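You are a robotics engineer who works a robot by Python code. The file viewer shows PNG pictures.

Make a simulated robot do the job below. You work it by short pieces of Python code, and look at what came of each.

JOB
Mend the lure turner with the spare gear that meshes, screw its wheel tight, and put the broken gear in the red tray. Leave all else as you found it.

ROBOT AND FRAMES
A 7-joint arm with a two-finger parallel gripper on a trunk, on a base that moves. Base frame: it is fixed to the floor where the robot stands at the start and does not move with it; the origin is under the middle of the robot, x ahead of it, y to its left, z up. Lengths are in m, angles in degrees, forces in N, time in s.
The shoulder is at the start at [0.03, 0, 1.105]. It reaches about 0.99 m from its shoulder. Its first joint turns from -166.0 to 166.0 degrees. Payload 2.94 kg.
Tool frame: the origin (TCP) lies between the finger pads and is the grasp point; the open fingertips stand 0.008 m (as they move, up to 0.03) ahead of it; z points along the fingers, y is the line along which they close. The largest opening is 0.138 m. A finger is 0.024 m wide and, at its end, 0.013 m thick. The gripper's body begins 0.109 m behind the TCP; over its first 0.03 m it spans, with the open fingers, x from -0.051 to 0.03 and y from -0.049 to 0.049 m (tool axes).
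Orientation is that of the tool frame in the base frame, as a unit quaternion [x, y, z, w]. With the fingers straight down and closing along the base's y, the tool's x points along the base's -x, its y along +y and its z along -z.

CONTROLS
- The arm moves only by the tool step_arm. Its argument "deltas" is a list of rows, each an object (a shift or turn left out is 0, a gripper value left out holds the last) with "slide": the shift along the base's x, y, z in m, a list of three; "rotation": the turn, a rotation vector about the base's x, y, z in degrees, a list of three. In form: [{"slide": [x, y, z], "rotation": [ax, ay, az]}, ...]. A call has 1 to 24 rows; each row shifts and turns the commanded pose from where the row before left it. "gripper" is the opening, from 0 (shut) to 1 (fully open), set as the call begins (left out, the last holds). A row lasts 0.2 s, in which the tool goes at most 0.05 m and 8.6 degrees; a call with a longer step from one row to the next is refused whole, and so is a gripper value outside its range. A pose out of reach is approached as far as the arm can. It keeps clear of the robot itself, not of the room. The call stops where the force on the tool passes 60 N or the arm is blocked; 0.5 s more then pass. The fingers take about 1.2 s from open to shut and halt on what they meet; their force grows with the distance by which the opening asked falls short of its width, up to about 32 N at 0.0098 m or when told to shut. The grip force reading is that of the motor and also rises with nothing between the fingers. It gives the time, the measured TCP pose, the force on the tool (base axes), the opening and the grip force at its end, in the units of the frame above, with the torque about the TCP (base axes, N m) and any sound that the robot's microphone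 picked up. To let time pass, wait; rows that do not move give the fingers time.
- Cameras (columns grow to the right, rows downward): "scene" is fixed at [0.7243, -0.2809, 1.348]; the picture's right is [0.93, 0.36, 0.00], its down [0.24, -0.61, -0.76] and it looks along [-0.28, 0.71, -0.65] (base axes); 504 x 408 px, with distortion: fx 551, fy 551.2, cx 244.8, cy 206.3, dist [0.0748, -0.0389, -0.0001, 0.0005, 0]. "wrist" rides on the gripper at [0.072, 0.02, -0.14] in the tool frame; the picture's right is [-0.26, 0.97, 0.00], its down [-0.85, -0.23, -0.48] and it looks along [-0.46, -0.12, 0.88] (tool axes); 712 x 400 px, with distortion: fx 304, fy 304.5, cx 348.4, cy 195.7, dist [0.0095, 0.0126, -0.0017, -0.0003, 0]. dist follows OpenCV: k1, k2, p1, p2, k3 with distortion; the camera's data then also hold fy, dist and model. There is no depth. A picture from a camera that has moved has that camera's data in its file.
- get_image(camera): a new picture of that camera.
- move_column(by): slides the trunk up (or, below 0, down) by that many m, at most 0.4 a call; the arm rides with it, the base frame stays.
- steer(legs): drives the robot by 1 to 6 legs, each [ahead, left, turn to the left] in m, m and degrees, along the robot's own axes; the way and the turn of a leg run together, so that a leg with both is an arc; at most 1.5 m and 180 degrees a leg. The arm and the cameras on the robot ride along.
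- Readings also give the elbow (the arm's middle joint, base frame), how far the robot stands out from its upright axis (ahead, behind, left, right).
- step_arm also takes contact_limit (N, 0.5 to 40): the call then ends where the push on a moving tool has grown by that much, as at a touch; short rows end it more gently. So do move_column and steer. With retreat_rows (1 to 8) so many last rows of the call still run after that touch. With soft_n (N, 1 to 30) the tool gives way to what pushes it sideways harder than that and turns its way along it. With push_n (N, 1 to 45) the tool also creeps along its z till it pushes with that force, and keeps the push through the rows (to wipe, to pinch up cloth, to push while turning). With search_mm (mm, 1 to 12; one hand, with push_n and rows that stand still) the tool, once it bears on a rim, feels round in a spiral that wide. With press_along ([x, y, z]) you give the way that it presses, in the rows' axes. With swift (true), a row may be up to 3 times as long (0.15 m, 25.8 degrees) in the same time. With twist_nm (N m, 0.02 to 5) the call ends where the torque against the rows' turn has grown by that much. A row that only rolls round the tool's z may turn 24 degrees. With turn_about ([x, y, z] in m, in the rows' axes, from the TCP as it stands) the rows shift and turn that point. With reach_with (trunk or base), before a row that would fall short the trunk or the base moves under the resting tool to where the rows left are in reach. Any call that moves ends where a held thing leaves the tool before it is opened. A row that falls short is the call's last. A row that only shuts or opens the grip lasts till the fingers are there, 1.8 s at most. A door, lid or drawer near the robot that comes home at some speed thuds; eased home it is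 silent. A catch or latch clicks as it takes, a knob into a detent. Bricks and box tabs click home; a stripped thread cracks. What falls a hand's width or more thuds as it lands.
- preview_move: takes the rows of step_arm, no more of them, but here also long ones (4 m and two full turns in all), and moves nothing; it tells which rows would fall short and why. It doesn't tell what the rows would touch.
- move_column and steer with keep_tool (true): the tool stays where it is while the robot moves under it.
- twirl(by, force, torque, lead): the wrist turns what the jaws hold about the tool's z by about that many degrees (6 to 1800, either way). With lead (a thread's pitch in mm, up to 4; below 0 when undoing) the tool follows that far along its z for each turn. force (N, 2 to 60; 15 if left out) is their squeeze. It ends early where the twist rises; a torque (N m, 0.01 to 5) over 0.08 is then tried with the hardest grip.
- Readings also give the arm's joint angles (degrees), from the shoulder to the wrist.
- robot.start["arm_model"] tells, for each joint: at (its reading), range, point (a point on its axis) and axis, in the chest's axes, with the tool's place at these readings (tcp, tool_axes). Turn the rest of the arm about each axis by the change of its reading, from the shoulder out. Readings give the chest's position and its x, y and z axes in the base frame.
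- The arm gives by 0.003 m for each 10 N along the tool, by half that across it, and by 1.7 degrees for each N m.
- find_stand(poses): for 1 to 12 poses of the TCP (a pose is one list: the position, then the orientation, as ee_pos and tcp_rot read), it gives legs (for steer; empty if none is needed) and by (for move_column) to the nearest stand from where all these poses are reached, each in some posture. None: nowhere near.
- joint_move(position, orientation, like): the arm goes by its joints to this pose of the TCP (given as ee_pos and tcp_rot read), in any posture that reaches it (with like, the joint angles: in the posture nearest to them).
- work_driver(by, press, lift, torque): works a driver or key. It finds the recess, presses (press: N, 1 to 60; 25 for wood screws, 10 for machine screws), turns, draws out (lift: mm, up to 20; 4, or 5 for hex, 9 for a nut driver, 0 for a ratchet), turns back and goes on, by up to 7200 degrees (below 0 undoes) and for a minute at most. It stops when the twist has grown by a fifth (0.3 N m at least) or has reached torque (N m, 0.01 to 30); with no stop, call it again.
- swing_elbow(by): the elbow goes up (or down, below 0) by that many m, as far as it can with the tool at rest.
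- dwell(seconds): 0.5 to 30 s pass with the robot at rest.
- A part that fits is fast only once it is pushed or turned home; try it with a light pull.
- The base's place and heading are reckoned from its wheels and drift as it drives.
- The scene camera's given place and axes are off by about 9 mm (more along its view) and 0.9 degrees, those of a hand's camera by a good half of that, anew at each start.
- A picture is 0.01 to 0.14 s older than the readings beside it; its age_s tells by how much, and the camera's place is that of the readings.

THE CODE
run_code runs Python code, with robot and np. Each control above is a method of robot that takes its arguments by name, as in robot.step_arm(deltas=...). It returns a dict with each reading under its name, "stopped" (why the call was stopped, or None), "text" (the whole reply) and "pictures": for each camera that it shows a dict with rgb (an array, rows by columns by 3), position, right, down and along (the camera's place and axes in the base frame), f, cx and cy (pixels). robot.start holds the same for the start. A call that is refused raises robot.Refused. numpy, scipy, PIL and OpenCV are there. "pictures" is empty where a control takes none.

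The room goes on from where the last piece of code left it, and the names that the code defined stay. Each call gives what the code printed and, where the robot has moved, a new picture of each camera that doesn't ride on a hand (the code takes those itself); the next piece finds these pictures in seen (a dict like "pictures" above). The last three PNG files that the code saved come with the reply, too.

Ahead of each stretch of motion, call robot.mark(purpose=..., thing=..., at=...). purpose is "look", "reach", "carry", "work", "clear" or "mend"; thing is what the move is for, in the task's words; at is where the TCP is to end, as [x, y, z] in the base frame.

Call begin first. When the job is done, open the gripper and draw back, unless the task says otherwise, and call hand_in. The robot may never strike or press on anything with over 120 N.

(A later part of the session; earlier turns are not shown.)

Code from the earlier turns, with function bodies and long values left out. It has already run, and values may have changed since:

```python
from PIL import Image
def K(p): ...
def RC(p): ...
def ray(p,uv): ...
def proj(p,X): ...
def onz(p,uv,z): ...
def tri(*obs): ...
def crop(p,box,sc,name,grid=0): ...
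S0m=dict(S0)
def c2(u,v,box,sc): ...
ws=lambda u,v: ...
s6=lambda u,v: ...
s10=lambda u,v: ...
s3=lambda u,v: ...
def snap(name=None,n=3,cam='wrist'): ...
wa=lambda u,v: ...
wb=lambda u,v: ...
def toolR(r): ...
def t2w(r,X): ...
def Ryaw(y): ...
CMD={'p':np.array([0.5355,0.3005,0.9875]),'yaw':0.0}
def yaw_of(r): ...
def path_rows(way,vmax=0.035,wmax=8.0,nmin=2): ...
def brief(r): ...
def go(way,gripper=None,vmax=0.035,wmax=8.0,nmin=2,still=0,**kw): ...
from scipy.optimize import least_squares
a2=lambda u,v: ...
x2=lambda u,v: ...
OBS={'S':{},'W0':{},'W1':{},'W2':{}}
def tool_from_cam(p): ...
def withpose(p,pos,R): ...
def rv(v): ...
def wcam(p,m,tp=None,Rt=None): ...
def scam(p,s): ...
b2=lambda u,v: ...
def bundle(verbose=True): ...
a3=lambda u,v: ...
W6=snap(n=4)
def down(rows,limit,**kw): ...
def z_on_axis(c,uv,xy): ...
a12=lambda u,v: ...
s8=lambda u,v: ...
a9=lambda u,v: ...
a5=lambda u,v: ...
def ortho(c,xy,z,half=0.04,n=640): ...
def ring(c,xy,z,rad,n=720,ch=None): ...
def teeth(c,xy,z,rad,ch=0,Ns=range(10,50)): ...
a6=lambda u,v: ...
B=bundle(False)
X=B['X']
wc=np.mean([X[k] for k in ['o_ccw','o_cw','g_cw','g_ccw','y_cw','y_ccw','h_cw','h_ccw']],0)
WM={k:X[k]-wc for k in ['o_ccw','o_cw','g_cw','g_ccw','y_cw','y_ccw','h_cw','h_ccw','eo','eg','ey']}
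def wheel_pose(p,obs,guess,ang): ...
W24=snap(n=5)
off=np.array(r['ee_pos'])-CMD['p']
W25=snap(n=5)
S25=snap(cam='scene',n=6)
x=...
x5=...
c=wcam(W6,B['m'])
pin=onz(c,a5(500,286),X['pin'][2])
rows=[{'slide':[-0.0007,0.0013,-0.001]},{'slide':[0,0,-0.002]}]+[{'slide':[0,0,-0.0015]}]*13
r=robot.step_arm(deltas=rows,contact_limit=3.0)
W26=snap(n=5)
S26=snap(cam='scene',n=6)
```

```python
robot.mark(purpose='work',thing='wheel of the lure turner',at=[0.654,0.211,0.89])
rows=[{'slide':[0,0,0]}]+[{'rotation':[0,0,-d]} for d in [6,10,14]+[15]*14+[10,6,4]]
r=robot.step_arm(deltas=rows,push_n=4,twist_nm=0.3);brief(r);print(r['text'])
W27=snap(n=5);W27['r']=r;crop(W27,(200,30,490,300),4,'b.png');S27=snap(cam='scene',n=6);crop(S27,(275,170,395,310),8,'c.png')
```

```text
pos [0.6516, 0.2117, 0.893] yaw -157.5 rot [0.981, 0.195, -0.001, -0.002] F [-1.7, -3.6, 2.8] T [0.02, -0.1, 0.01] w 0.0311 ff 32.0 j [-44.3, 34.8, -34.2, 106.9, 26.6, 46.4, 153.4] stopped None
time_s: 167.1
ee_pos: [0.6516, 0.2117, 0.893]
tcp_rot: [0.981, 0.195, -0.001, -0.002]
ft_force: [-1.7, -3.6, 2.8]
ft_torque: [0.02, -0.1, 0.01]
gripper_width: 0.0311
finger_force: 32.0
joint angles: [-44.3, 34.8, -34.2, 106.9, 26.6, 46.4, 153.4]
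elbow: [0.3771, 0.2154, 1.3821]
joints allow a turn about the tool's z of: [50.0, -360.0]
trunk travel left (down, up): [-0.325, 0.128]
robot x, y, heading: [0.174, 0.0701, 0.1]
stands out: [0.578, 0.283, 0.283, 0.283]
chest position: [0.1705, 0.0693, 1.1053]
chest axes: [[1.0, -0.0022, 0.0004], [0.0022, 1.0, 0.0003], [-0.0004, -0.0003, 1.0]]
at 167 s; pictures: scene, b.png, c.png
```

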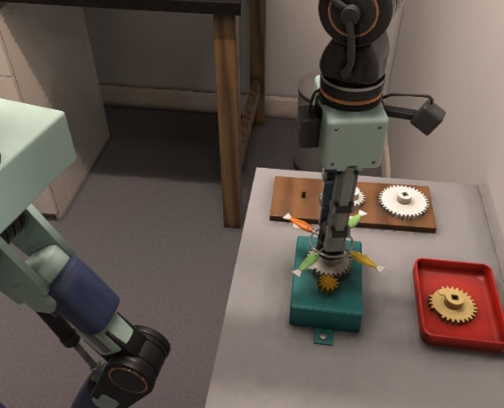

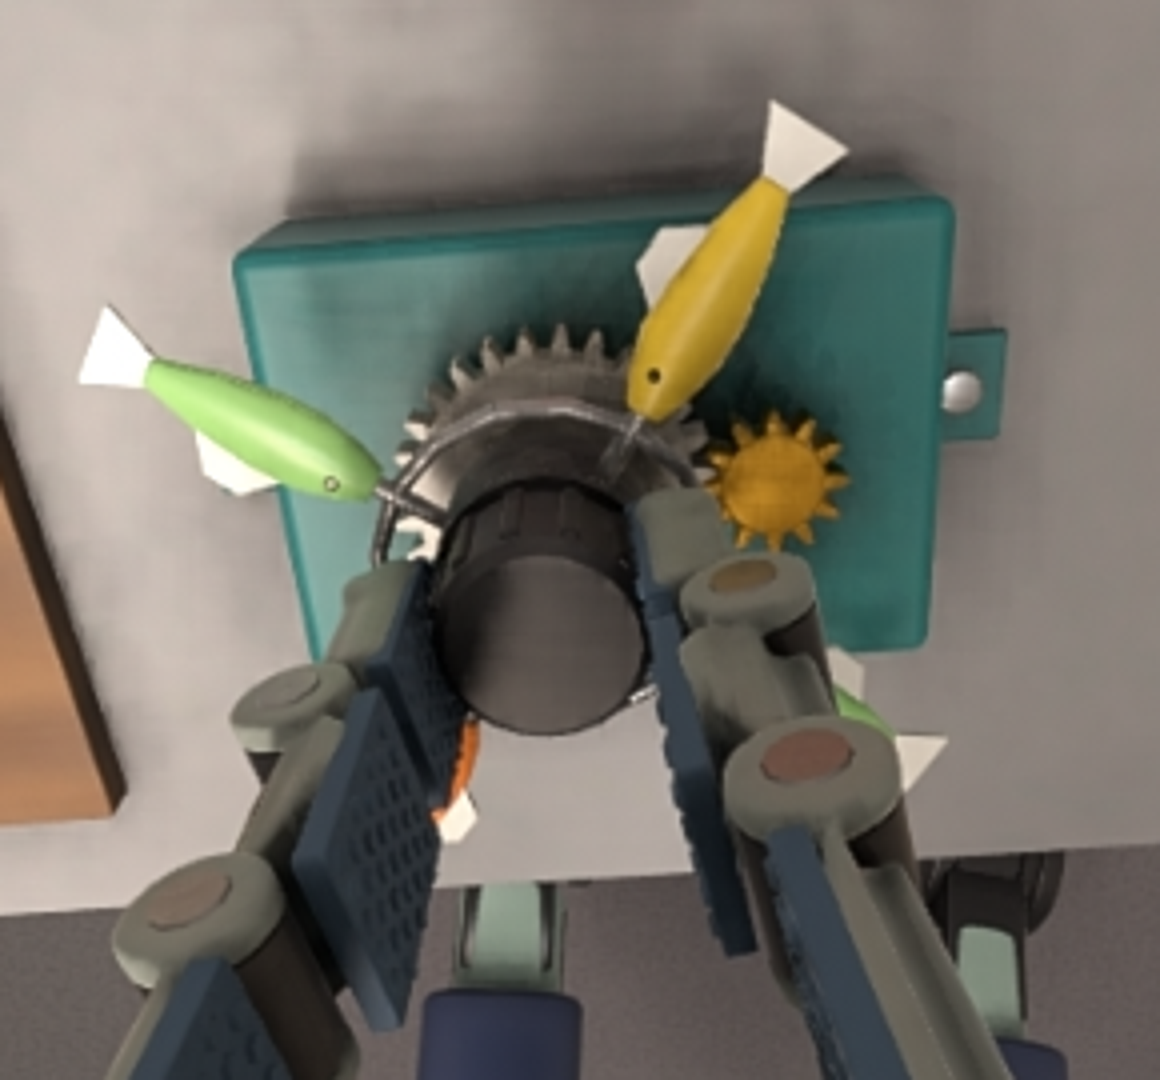

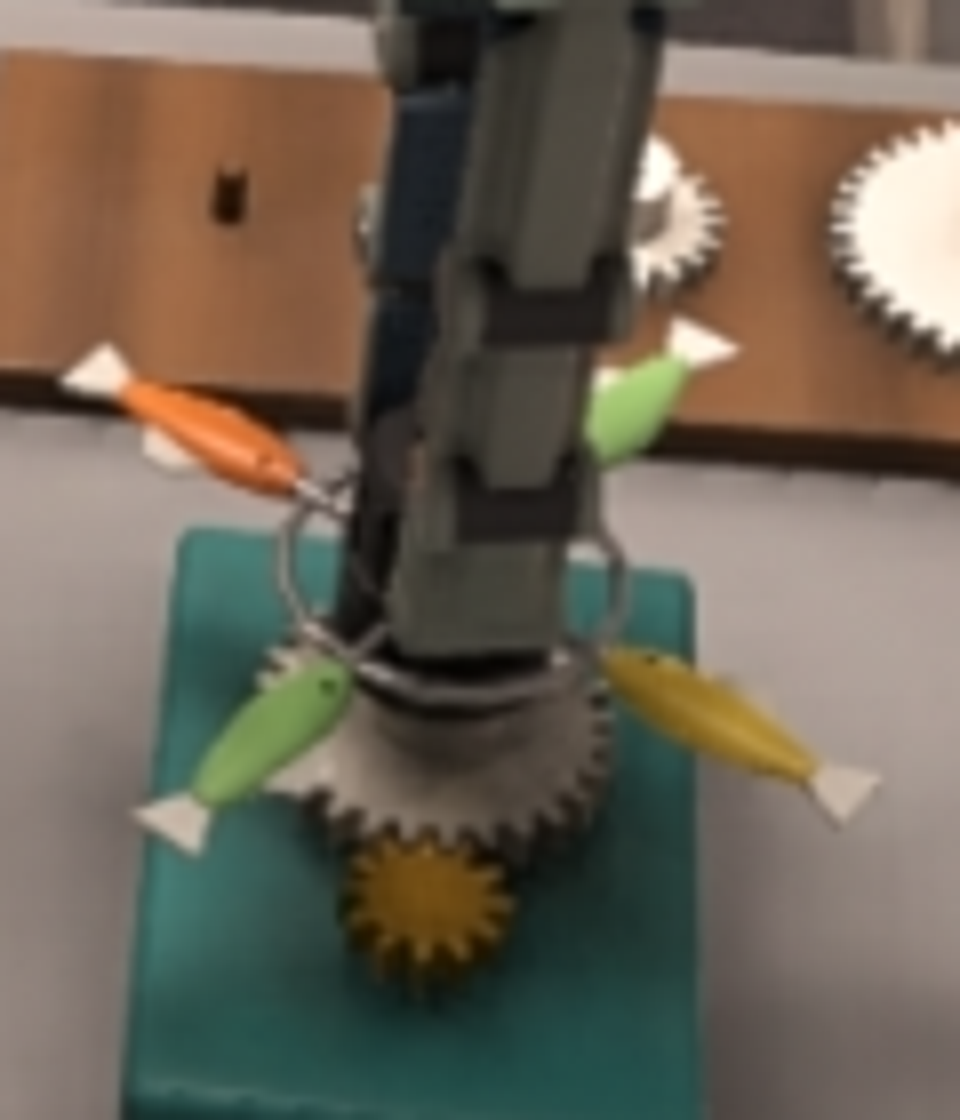

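```python
r=robot.twirl(by=1620,lead=1.0,force=15);print(r['text']);brief(r)
W28=snap(n=5);W28['r']=r;crop(W28,(200,30,490,300),4,'b.png');S28=snap(cam='scene',n=6);crop(S28,(275,170,395,310),8,'c.png')
```

```text
time_s: 231.6
ee_pos: [0.6552, 0.2118, 0.8911]
tcp_rot: [0.997, -0.075, 0.004, 0.003]
ft_force: [-0.7, -1.0, 0.0]
mean force: [0.16, 0.23, -0.18]
ft_torque: [-0.01, -0.02, 0.01]
gripper_width: 0.0471
finger_force: 0.0
joint angles: [-57.4, 42.7, -52.6, 107.1, 42.6, 51.9, 172.7]
elbow: [0.3648, 0.2713, 1.3549]
trunk travel left (down, up): [-0.325, 0.128]
robot x, y, heading: [0.174, 0.0701, 0.1]
stands out: [0.575, 0.283, 0.283, 0.283]
chest position: [0.172, 0.0675, 1.1052]
chest axes: [[1.0, -0.0021, 0.0], [0.0021, 1.0, 0.0], [0.0, 0.0, 1.0]]
fingers rolled: 1110.0
strokes: 7
pos [0.6552, 0.2118, 0.8911] yaw 171.4 rot [0.997, -0.075, 0.004, 0.003] F [-0.7, -1.0, 0.0] T [-0.01, -0.02, 0.01] w 0.0471 ff 0.0 j [-57.4, 42.7, -52.6, 107.1, 42.6, 51.9, 172.7] stopped None
at 232 s; pictures: scene, b.png, c.png
```

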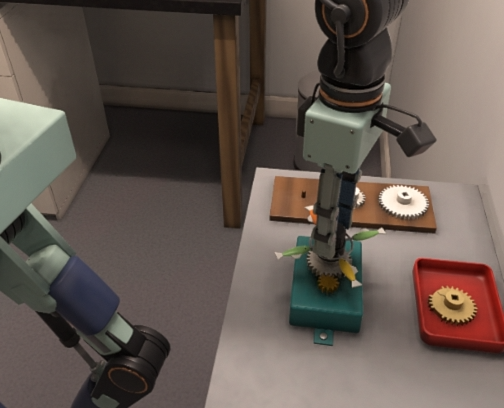

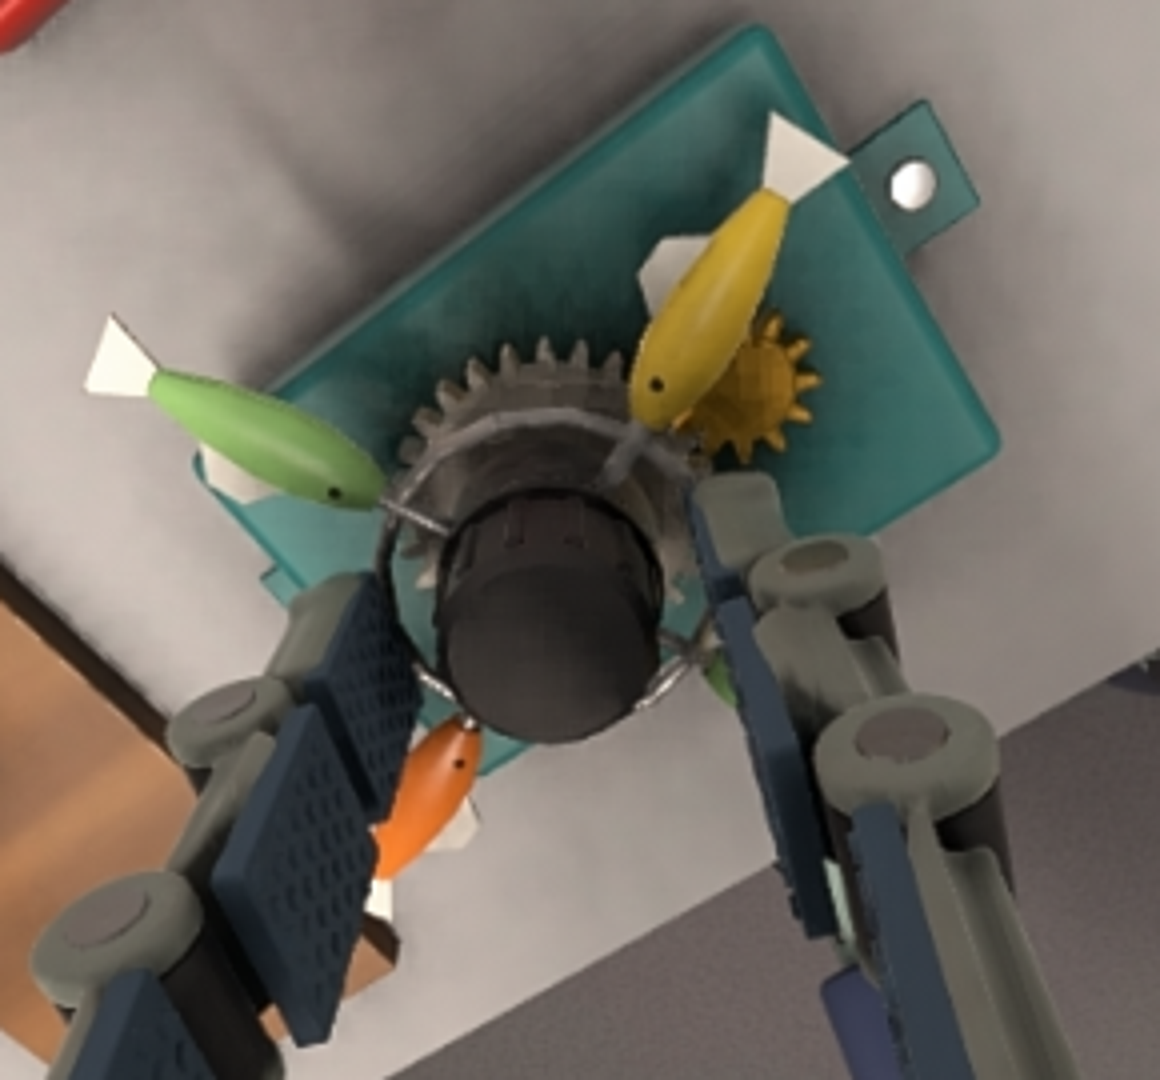

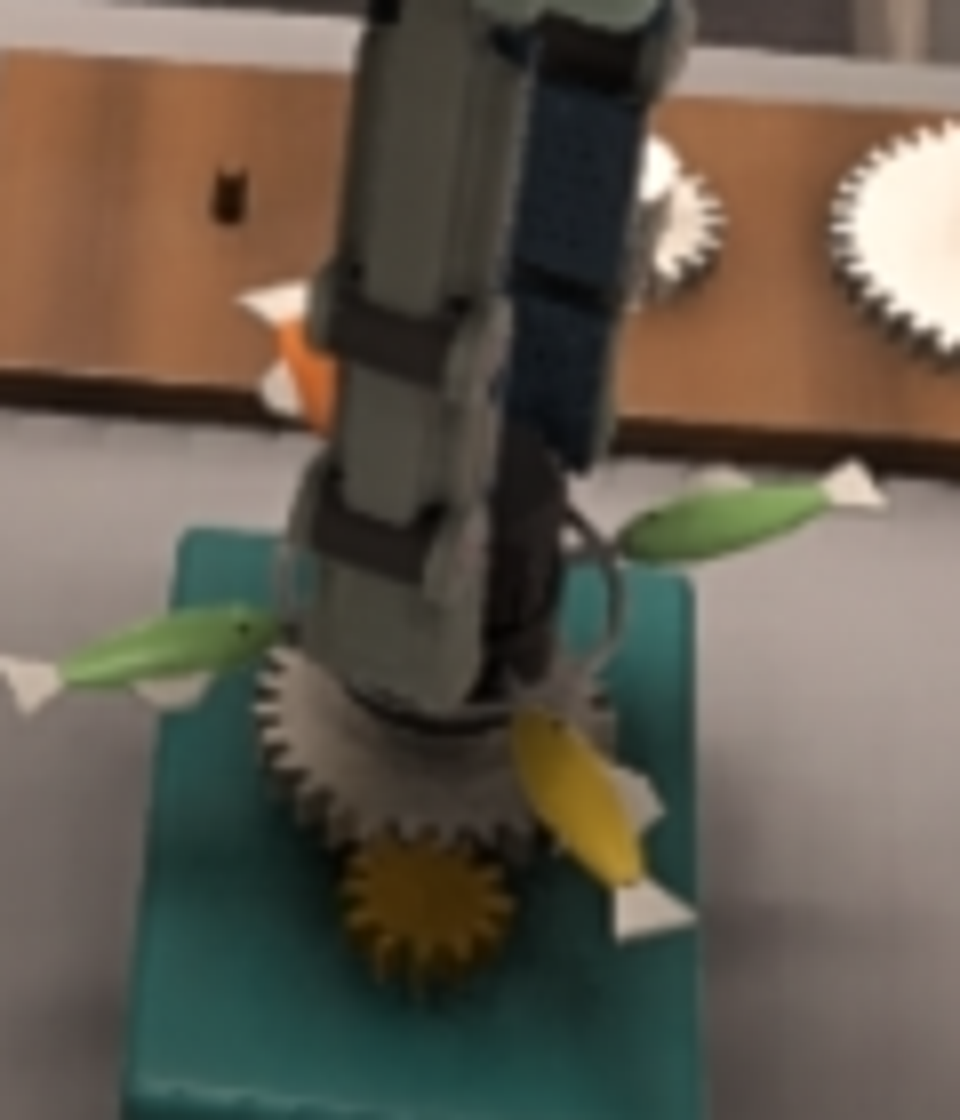

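```python
def wheel_z(obs,ang,c=None,xy=None):
    c=c or B['cams']['S']
    def f(x):
        Rz=rv([0,0,x[1]]);return np.concatenate([proj(c,np.r_[wc[:2],x[0]]+Rz@WM[k])-uv for k,uv in obs.items()])
    s=least_squares(f,[0.852,np.radians(ang)],x_scale=0.001);print('z %.4f ang %.1f rms %.2f'%(s.x[0],np.degrees(s.x[1]),np.sqrt((s.fun**2).mean())));return s.x
wheel_z({k:v for k,v in OBS['S'].items() if k in WM},0)
wheel_z({'y_cw':s8(616,942),'y_ccw':s8(697,918),'h_cw':s8(889,500),'h_ccw':s8(856,459),'g_ccw':s8(27,716),'o_ccw':s8(236,299),'eg':s8(243,628)},72)
wheel_z({'y_cw':s8(76,762),'y_ccw':s8(128,811),'h_cw':s8(781,863),'h_ccw':s8(833,825),'g_ccw':s8(106,340),'g_cw':s8(162,308),'o_cw':s8(801,388),'o_ccw':s8(746,346)},2)
x=wheel_pose(W28,{'y_ccw':a5(772,110),'y_cw':a5(851,161),'h_cw':a5(111,314),'h_ccw':a5(83,393),'ey':a5(656,385),'eh':a5(335,493),'eo':a5(459,763)},[0.654,0.211,0.85],72)
```

```text
z 0.8512 ang -0.0 rms 0.22
z 0.8513 ang 70.6 rms 0.47
z 0.8551 ang 1.6 rms 0.32
wheel [0.6542 0.2115 0.8509] ang 70.6 rms 0.39 rel world [-0.0006 -0.0002 -0.0383] in tool [-0.0009  0.0002  0.0383] tool z [ 0.0073 -0.0047 -0.9999]
at 232 s; pictures: none, as the robot has not moved
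```

```python
r=robot.step_arm(deltas=[{'rotation':[0,0,d]} for d in [12,22,24,24,22,12]]);brief(r)
r=robot.step_arm(deltas=[{'slide':[0,0,0]}]*2,gripper=0.0);brief(r)
r=robot.step_arm(deltas=[{'rotation':[0,0,-d]} for d in [3,4,4,4,4,4,4,4,4,4,4,4,3,3,3,3,3,2,2,2,2,2,2,2]],twist_nm=0.15);brief(r);print(r['text'])
S29=snap(cam='scene',n=6);crop(S29,(275,170,395,310),8,'c.png')
```

```text
pos [0.6543, 0.2124, 0.8914] yaw -72.2 rot [0.589, 0.808, 0.005, 0.0] F [0.7, -1.2, 0.1] T [0.04, -0.03, 0.02] w 0.0471 ff 0.1 j [-40.0, 33.4, -28.6, 107.2, 22.5, 44.5, 71.4] stopped None
pos [0.6533, 0.2125, 0.8903] yaw -72.2 rot [0.589, 0.808, 0.001, -0.001] F [-2.3, -0.6, 0.3] T [-0.03, 0.07, -0.03] w 0.0318 ff 31.8 j [-40.0, 33.7, -28.6, 106.9, 22.4, 45.1, 71.5] stopped None
pos [0.6534, 0.2125, 0.8902] yaw -125.5 rot [0.889, 0.458, 0.002, -0.001] F [-0.5, -0.8, 1.6] T [0.02, -0.03, -0.01] w 0.0318 ff 32.4 j [-48.9, 37.1, -40.5, 107.1, 32.2, 47.6, 117.1] stopped stopped in row 15: the torque grew by the amount asked; the commanded pose is now the measured one
time_s: 238.2
ee_pos: [0.6534, 0.2125, 0.8902]
tcp_rot: [0.889, 0.458, 0.002, -0.001]
ft_force: [-0.5, -0.8, 1.6]
ft_torque: [0.02, -0.03, -0.01]
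gripper_width: 0.0318
finger_force: 32.4
joint angles: [-48.9, 37.1, -40.5, 107.1, 32.2, 47.6, 117.1]
elbow: [0.3743, 0.2321, 1.3764]
joints allow a turn about the tool's z of: [80.0, -360.0]
trunk travel left (down, up): [-0.325, 0.128]
robot x, y, heading: [0.174, 0.0701, 0.1]
stands out: [0.563, 0.283, 0.283, 0.283]
chest position: [0.1719, 0.0675, 1.1049]
chest axes: [[1.0, -0.0021, 0.0001], [0.0021, 1.0, 0.0], [-0.0001, 0.0, 1.0]]
stopped in row 15: the torque grew by the amount asked; the commanded pose is now the measured one
at 238 s; pictures: scene, c.png
```

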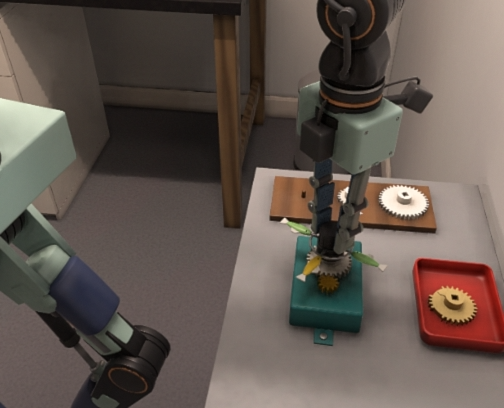

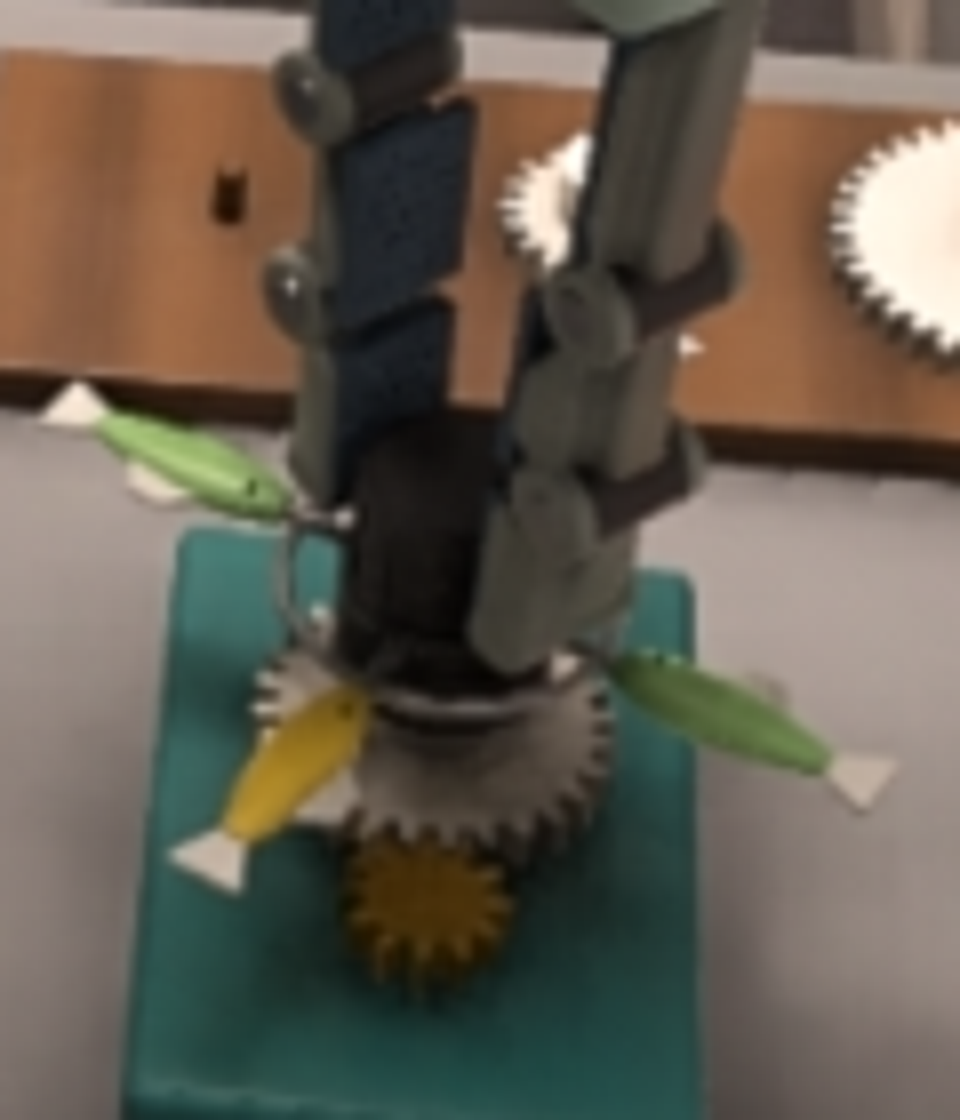

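```python
tot=0
for i in range(12):
    r=robot.step_arm(deltas=[{'rotation':[0,0,-2.5]}]);tot+=2.5
    print(tot,'yaw %.1f'%yaw_of(r),r['ft_torque'],r['ft_force'],r['gripper_width'],r['stopped'],[l for l in r['text'].split('\n') if 'sound' in l or 'heard' in l])
    if abs(r['ft_torque'][2])>=0.43 or r['stopped']: break
print(r['text'])
S30=snap(cam='scene',n=6);crop(S30,(275,170,395,310),8,'c.png');W30=snap(n=5);W30['r']=r;crop(W30,(200,30,490,300),4,'b.png')
```

```text
2.5 yaw -127.3 [0.04, 0.0, 0.18] [-0.8, -0.2, -1.3] 0.0318 None []
5.0 yaw -129.8 [-0.04, 0.01, 0.25] [-0.2, 0.1, -0.4] 0.0318 None []
7.5 yaw -132.4 [-0.02, 0.02, 0.26] [0.4, -0.2, -0.8] 0.0318 None []
10.0 yaw -134.8 [0.01, 0.03, 0.26] [0.6, 0.9, -0.2] 0.0318 None []
12.5 yaw -137.5 [-0.03, 0.03, 0.27] [0.9, -2.4, -0.1] 0.0318 None []
15.0 yaw -139.8 [-0.01, 0.03, 0.32] [1.3, -3.5, 0.1] 0.0318 None []
17.5 yaw -142.3 [-0.05, -0.03, 0.28] [-0.5, -0.7, 0.5] 0.0318 None []
20.0 yaw -144.8 [0.01, -0.04, 0.39] [1.6, 0.1, 0.0] 0.0318 None []
22.5 yaw -147.3 [-0.01, -0.01, 0.35] [-0.4, -1.5, -0.6] 0.0318 None []
25.0 yaw -149.7 [0.01, 0.02, 0.3] [1.6, -0.7, -0.4] 0.0317 None []
27.5 yaw -151.9 [0.0, -0.04, 0.29] [0.2, 0.9, 0.5] 0.0317 None []
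30.0 yaw -154.3 [0.05, 0.0, 0.4] [-0.4, -0.4, 0.4] 0.0309 None []
time_s: 243.9
ee_pos: [0.6538, 0.2127, 0.8901]
tcp_rot: [0.975, 0.222, 0.001, 0.0]
ft_force: [-0.4, -0.4, 0.4]
ft_torque: [0.05, 0.0, 0.4]
gripper_width: 0.0309
finger_force: 31.7
joint angles: [-53.3, 39.7, -46.7, 107.1, 37.6, 49.7, 141.9]
elbow: [0.3669, 0.25, 1.3682]
joints allow a turn about the tool's z of: [50.0, -360.0]
trunk travel left (down, up): [-0.325, 0.128]
robot x, y, heading: [0.174, 0.0701, 0.1]
stands out: [0.577, 0.283, 0.283, 0.283]
chest position: [0.172, 0.0676, 1.1048]
chest axes: [[1.0, -0.0021, 0.0], [0.0021, 1.0, 0.0], [0.0, 0.0, 1.0]]
at 244 s; pictures: scene, c.png, b.png
```

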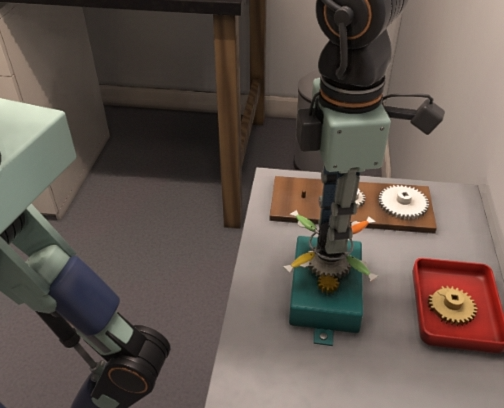

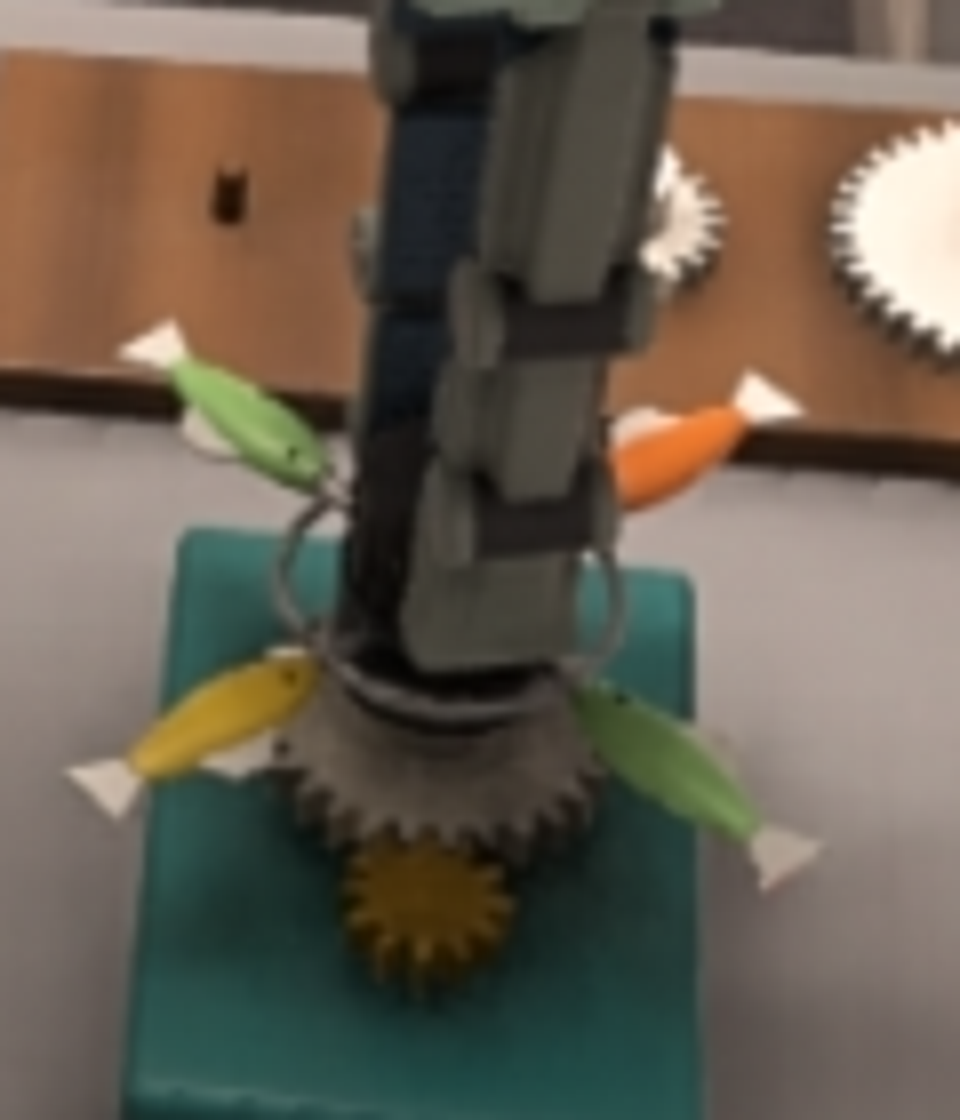

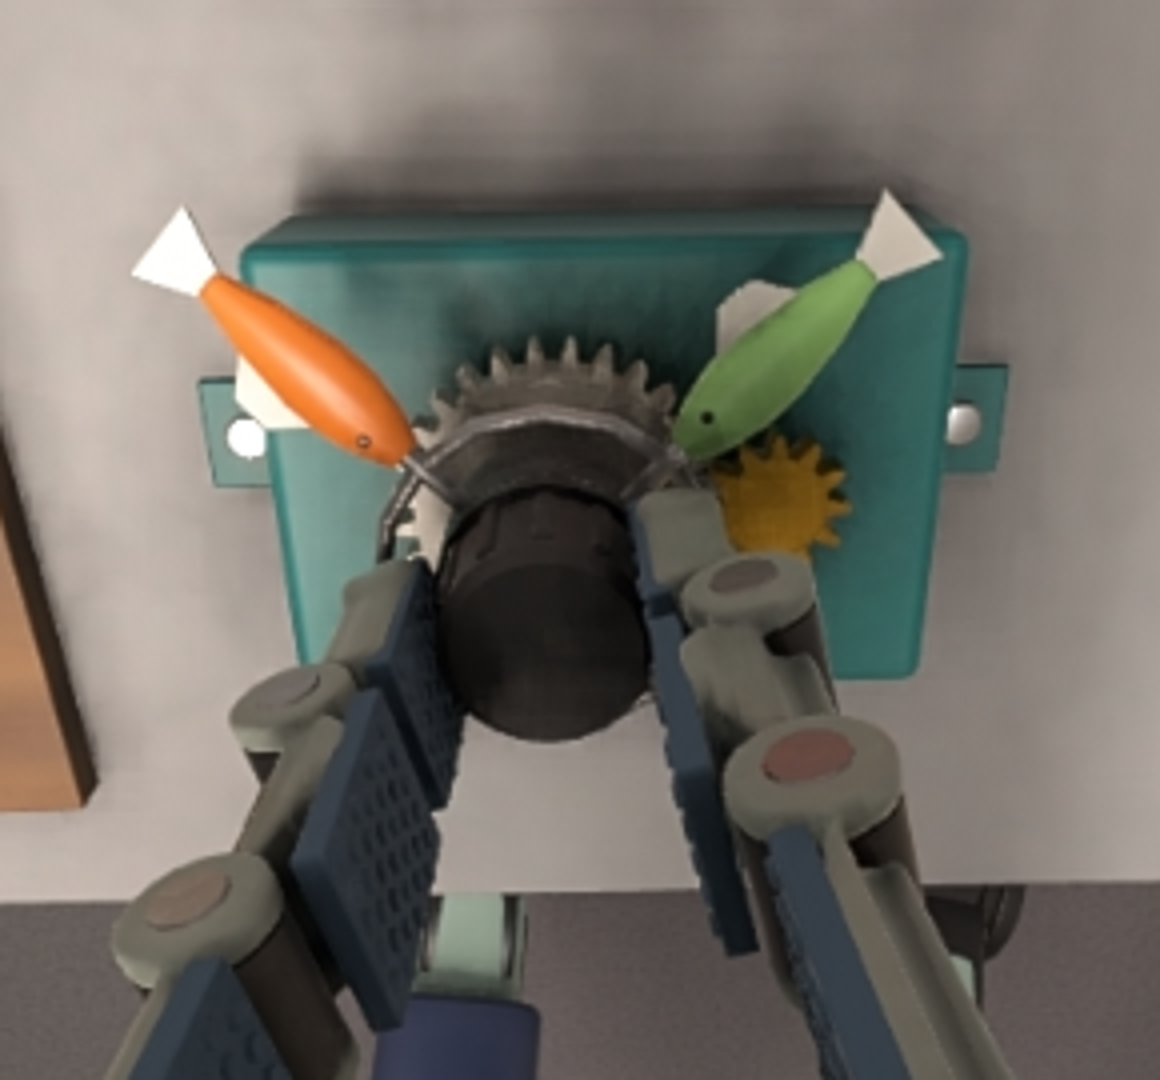

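```python
wheel_z({'y_cw':s8(65,772),'y_ccw':s8(118,823),'h_cw':s8(766,892),'h_ccw':s8(825,848),'g_ccw':s8(117,353),'g_cw':s8(171,317),'o_cw':s8(807,412),'o_ccw':s8(750,368)},0)
CMD['p']=np.array([0.6538,0.2122,0.8902]);CMD['yaw']=-154.3
robot.mark(purpose='clear',thing='wheel of the lure turner',at=[0.56,0.20,1.0])
r=robot.step_arm(deltas=[{'slide':[0,0,0]}],gripper=0.42);brief(r)
r=go([([0.6538,0.2122,0.94],-154.3),([0.62,0.205,0.985],-125),([0.56,0.20,1.0],-85)],gripper=0.8,vmax=0.025)
S31=snap(cam='scene',n=8);W31=snap('w.png',n=4)
a=crop(S31,(255,160,504,370),4,'c.png');b=crop(S0m,(255,160,504,370),4,'d.png')
Image.fromarray(np.vstack([np.array(b),np.array(a)])).save('c.png');crop(S31,(275,200,395,320),10,'d.png')
```

```text
z 0.8511 ang 0.0 rms 0.35
pos [0.6538, 0.2127, 0.8901] yaw -155.5 rot [0.977, 0.212, 0.002, 0.0] F [-0.5, 0.0, -0.5] T [-0.02, 0.02, 0.02] w 0.0581 ff 0.1 j [-53.4, 39.8, -46.9, 107.1, 37.8, 49.8, 142.8] stopped None
pos [0.5601, 0.1993, 0.9985] yaw -86.2 rot [0.683, 0.73, 0.001, 0.001] F [0.4, -0.6, 0.5] T [-0.01, 0.0, -0.02] w 0.1103 ff 0.1 j [-60.3, 10.4, -43.8, 119.6, 9.0, 53.1, 97.7] stopped None
at 247 s; pictures: scene, w.png, c.png, d.png
```

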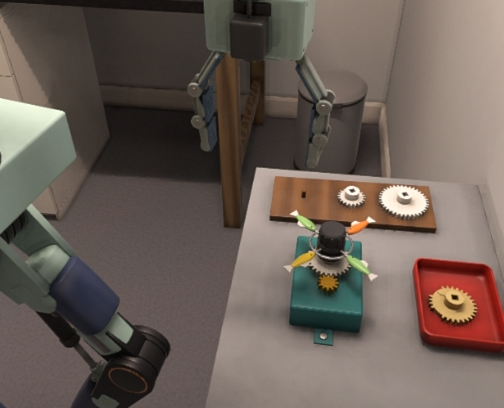

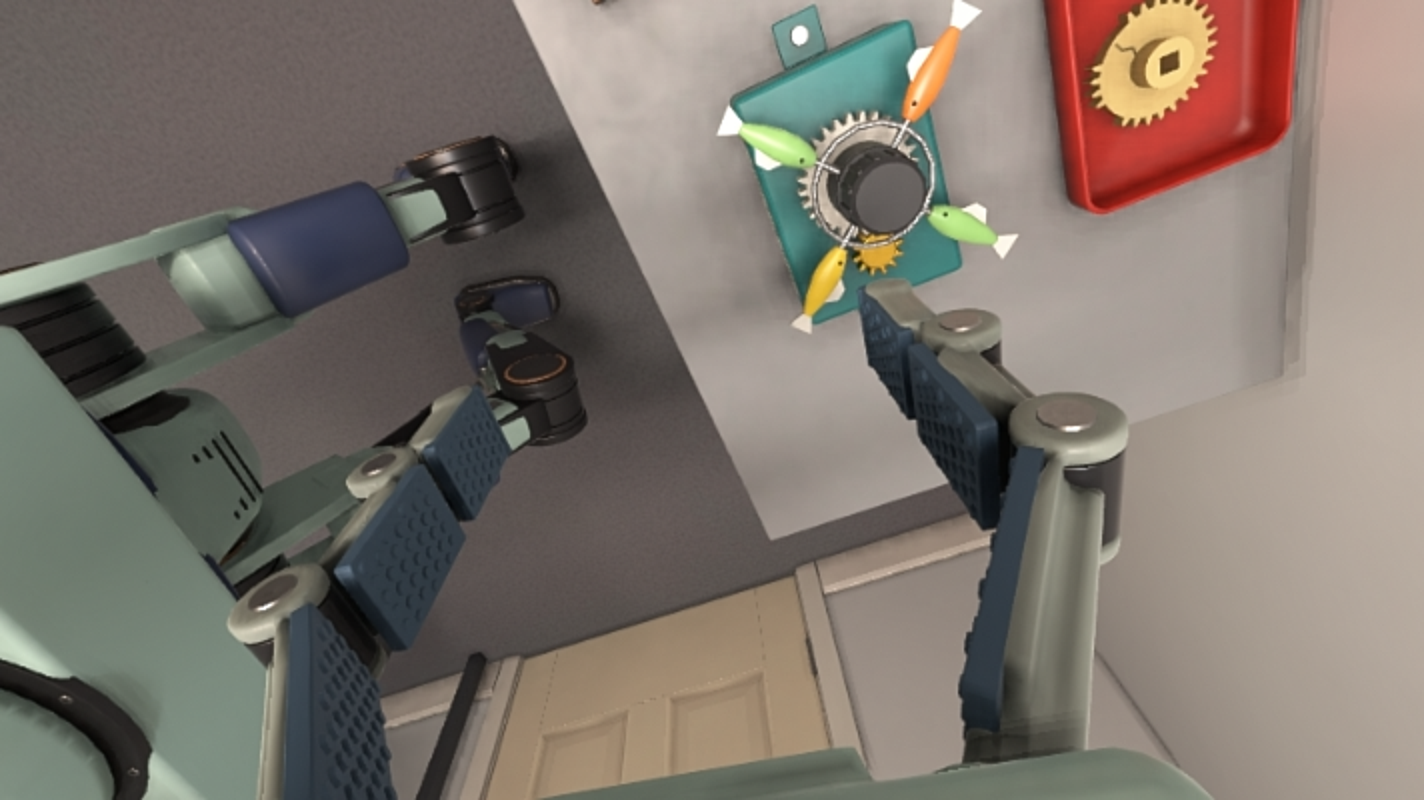

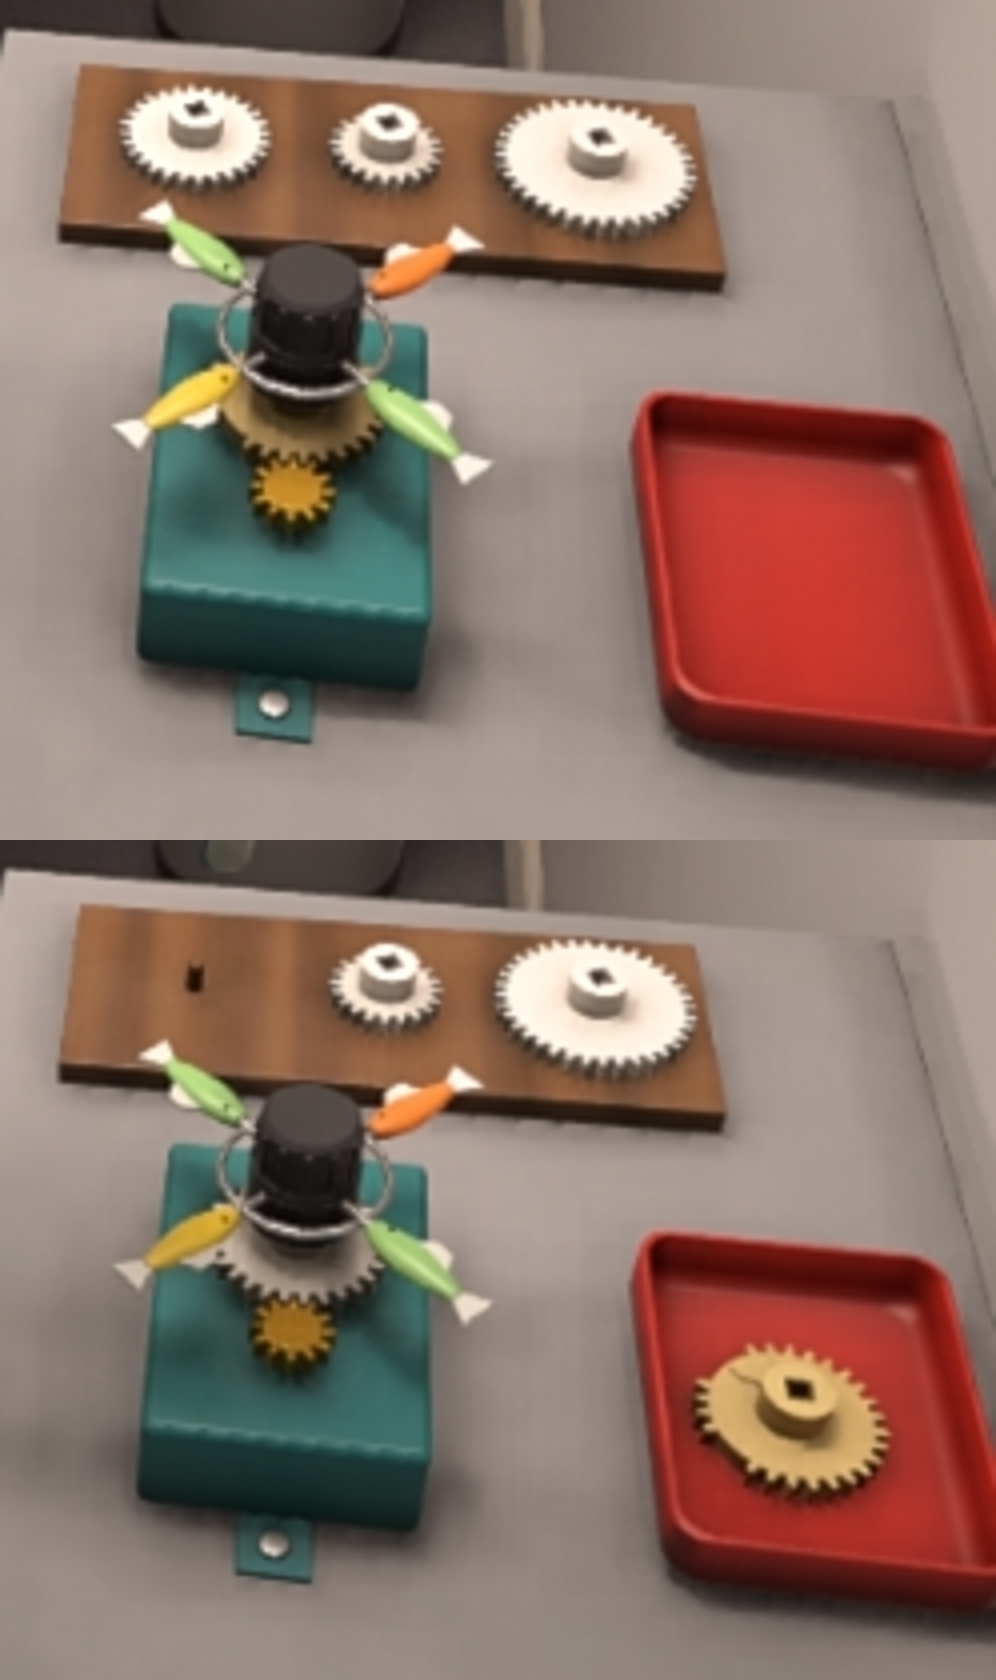

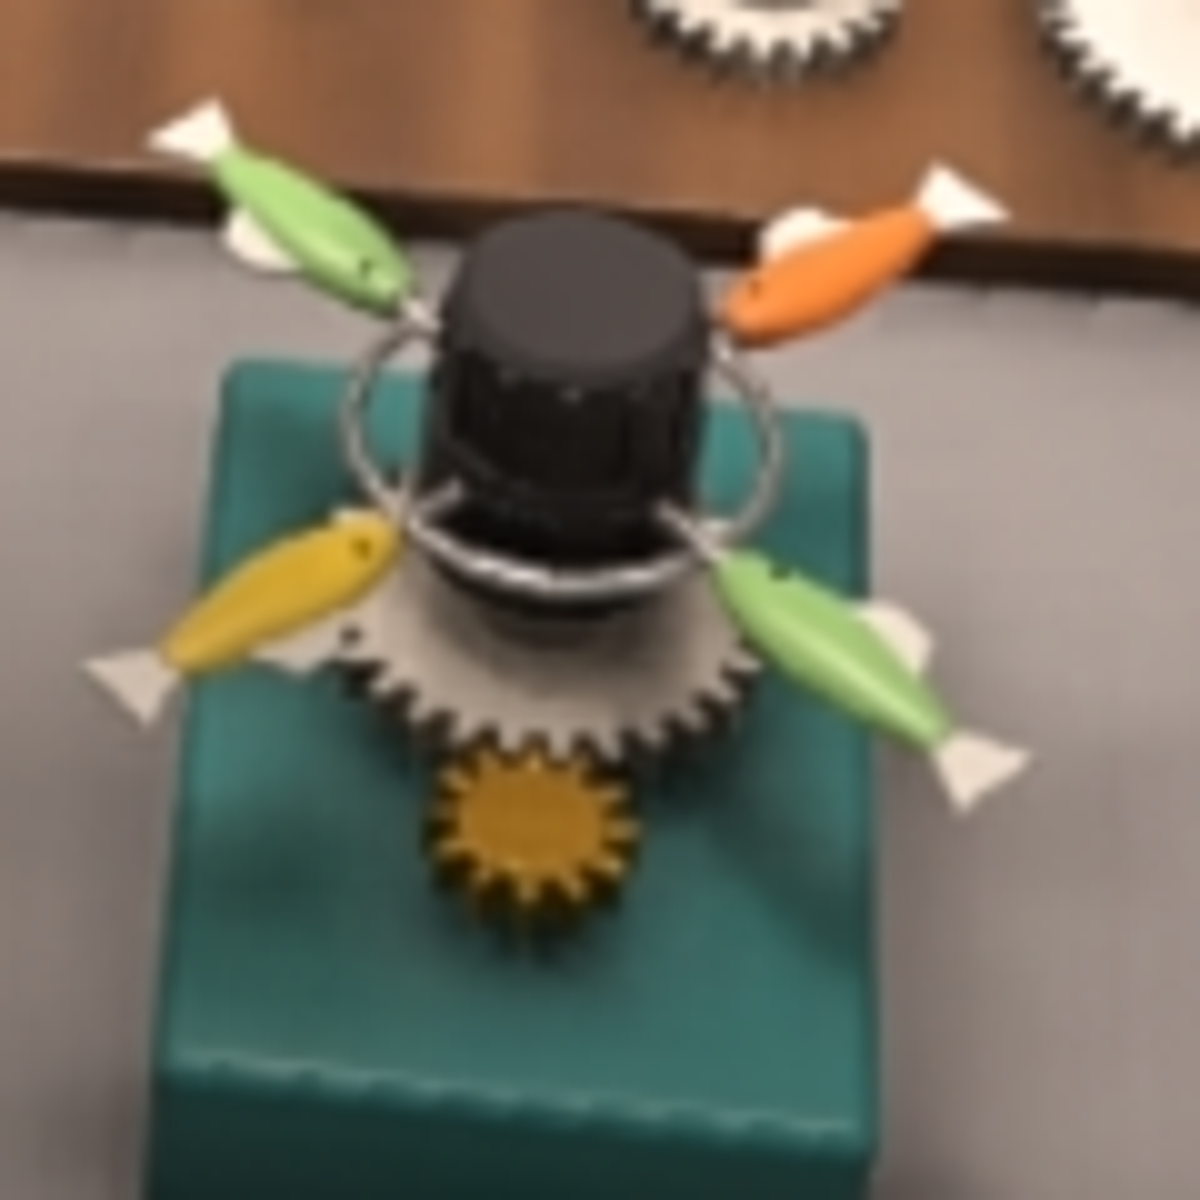

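Request:
hand_in()

```text
Handed in.
```

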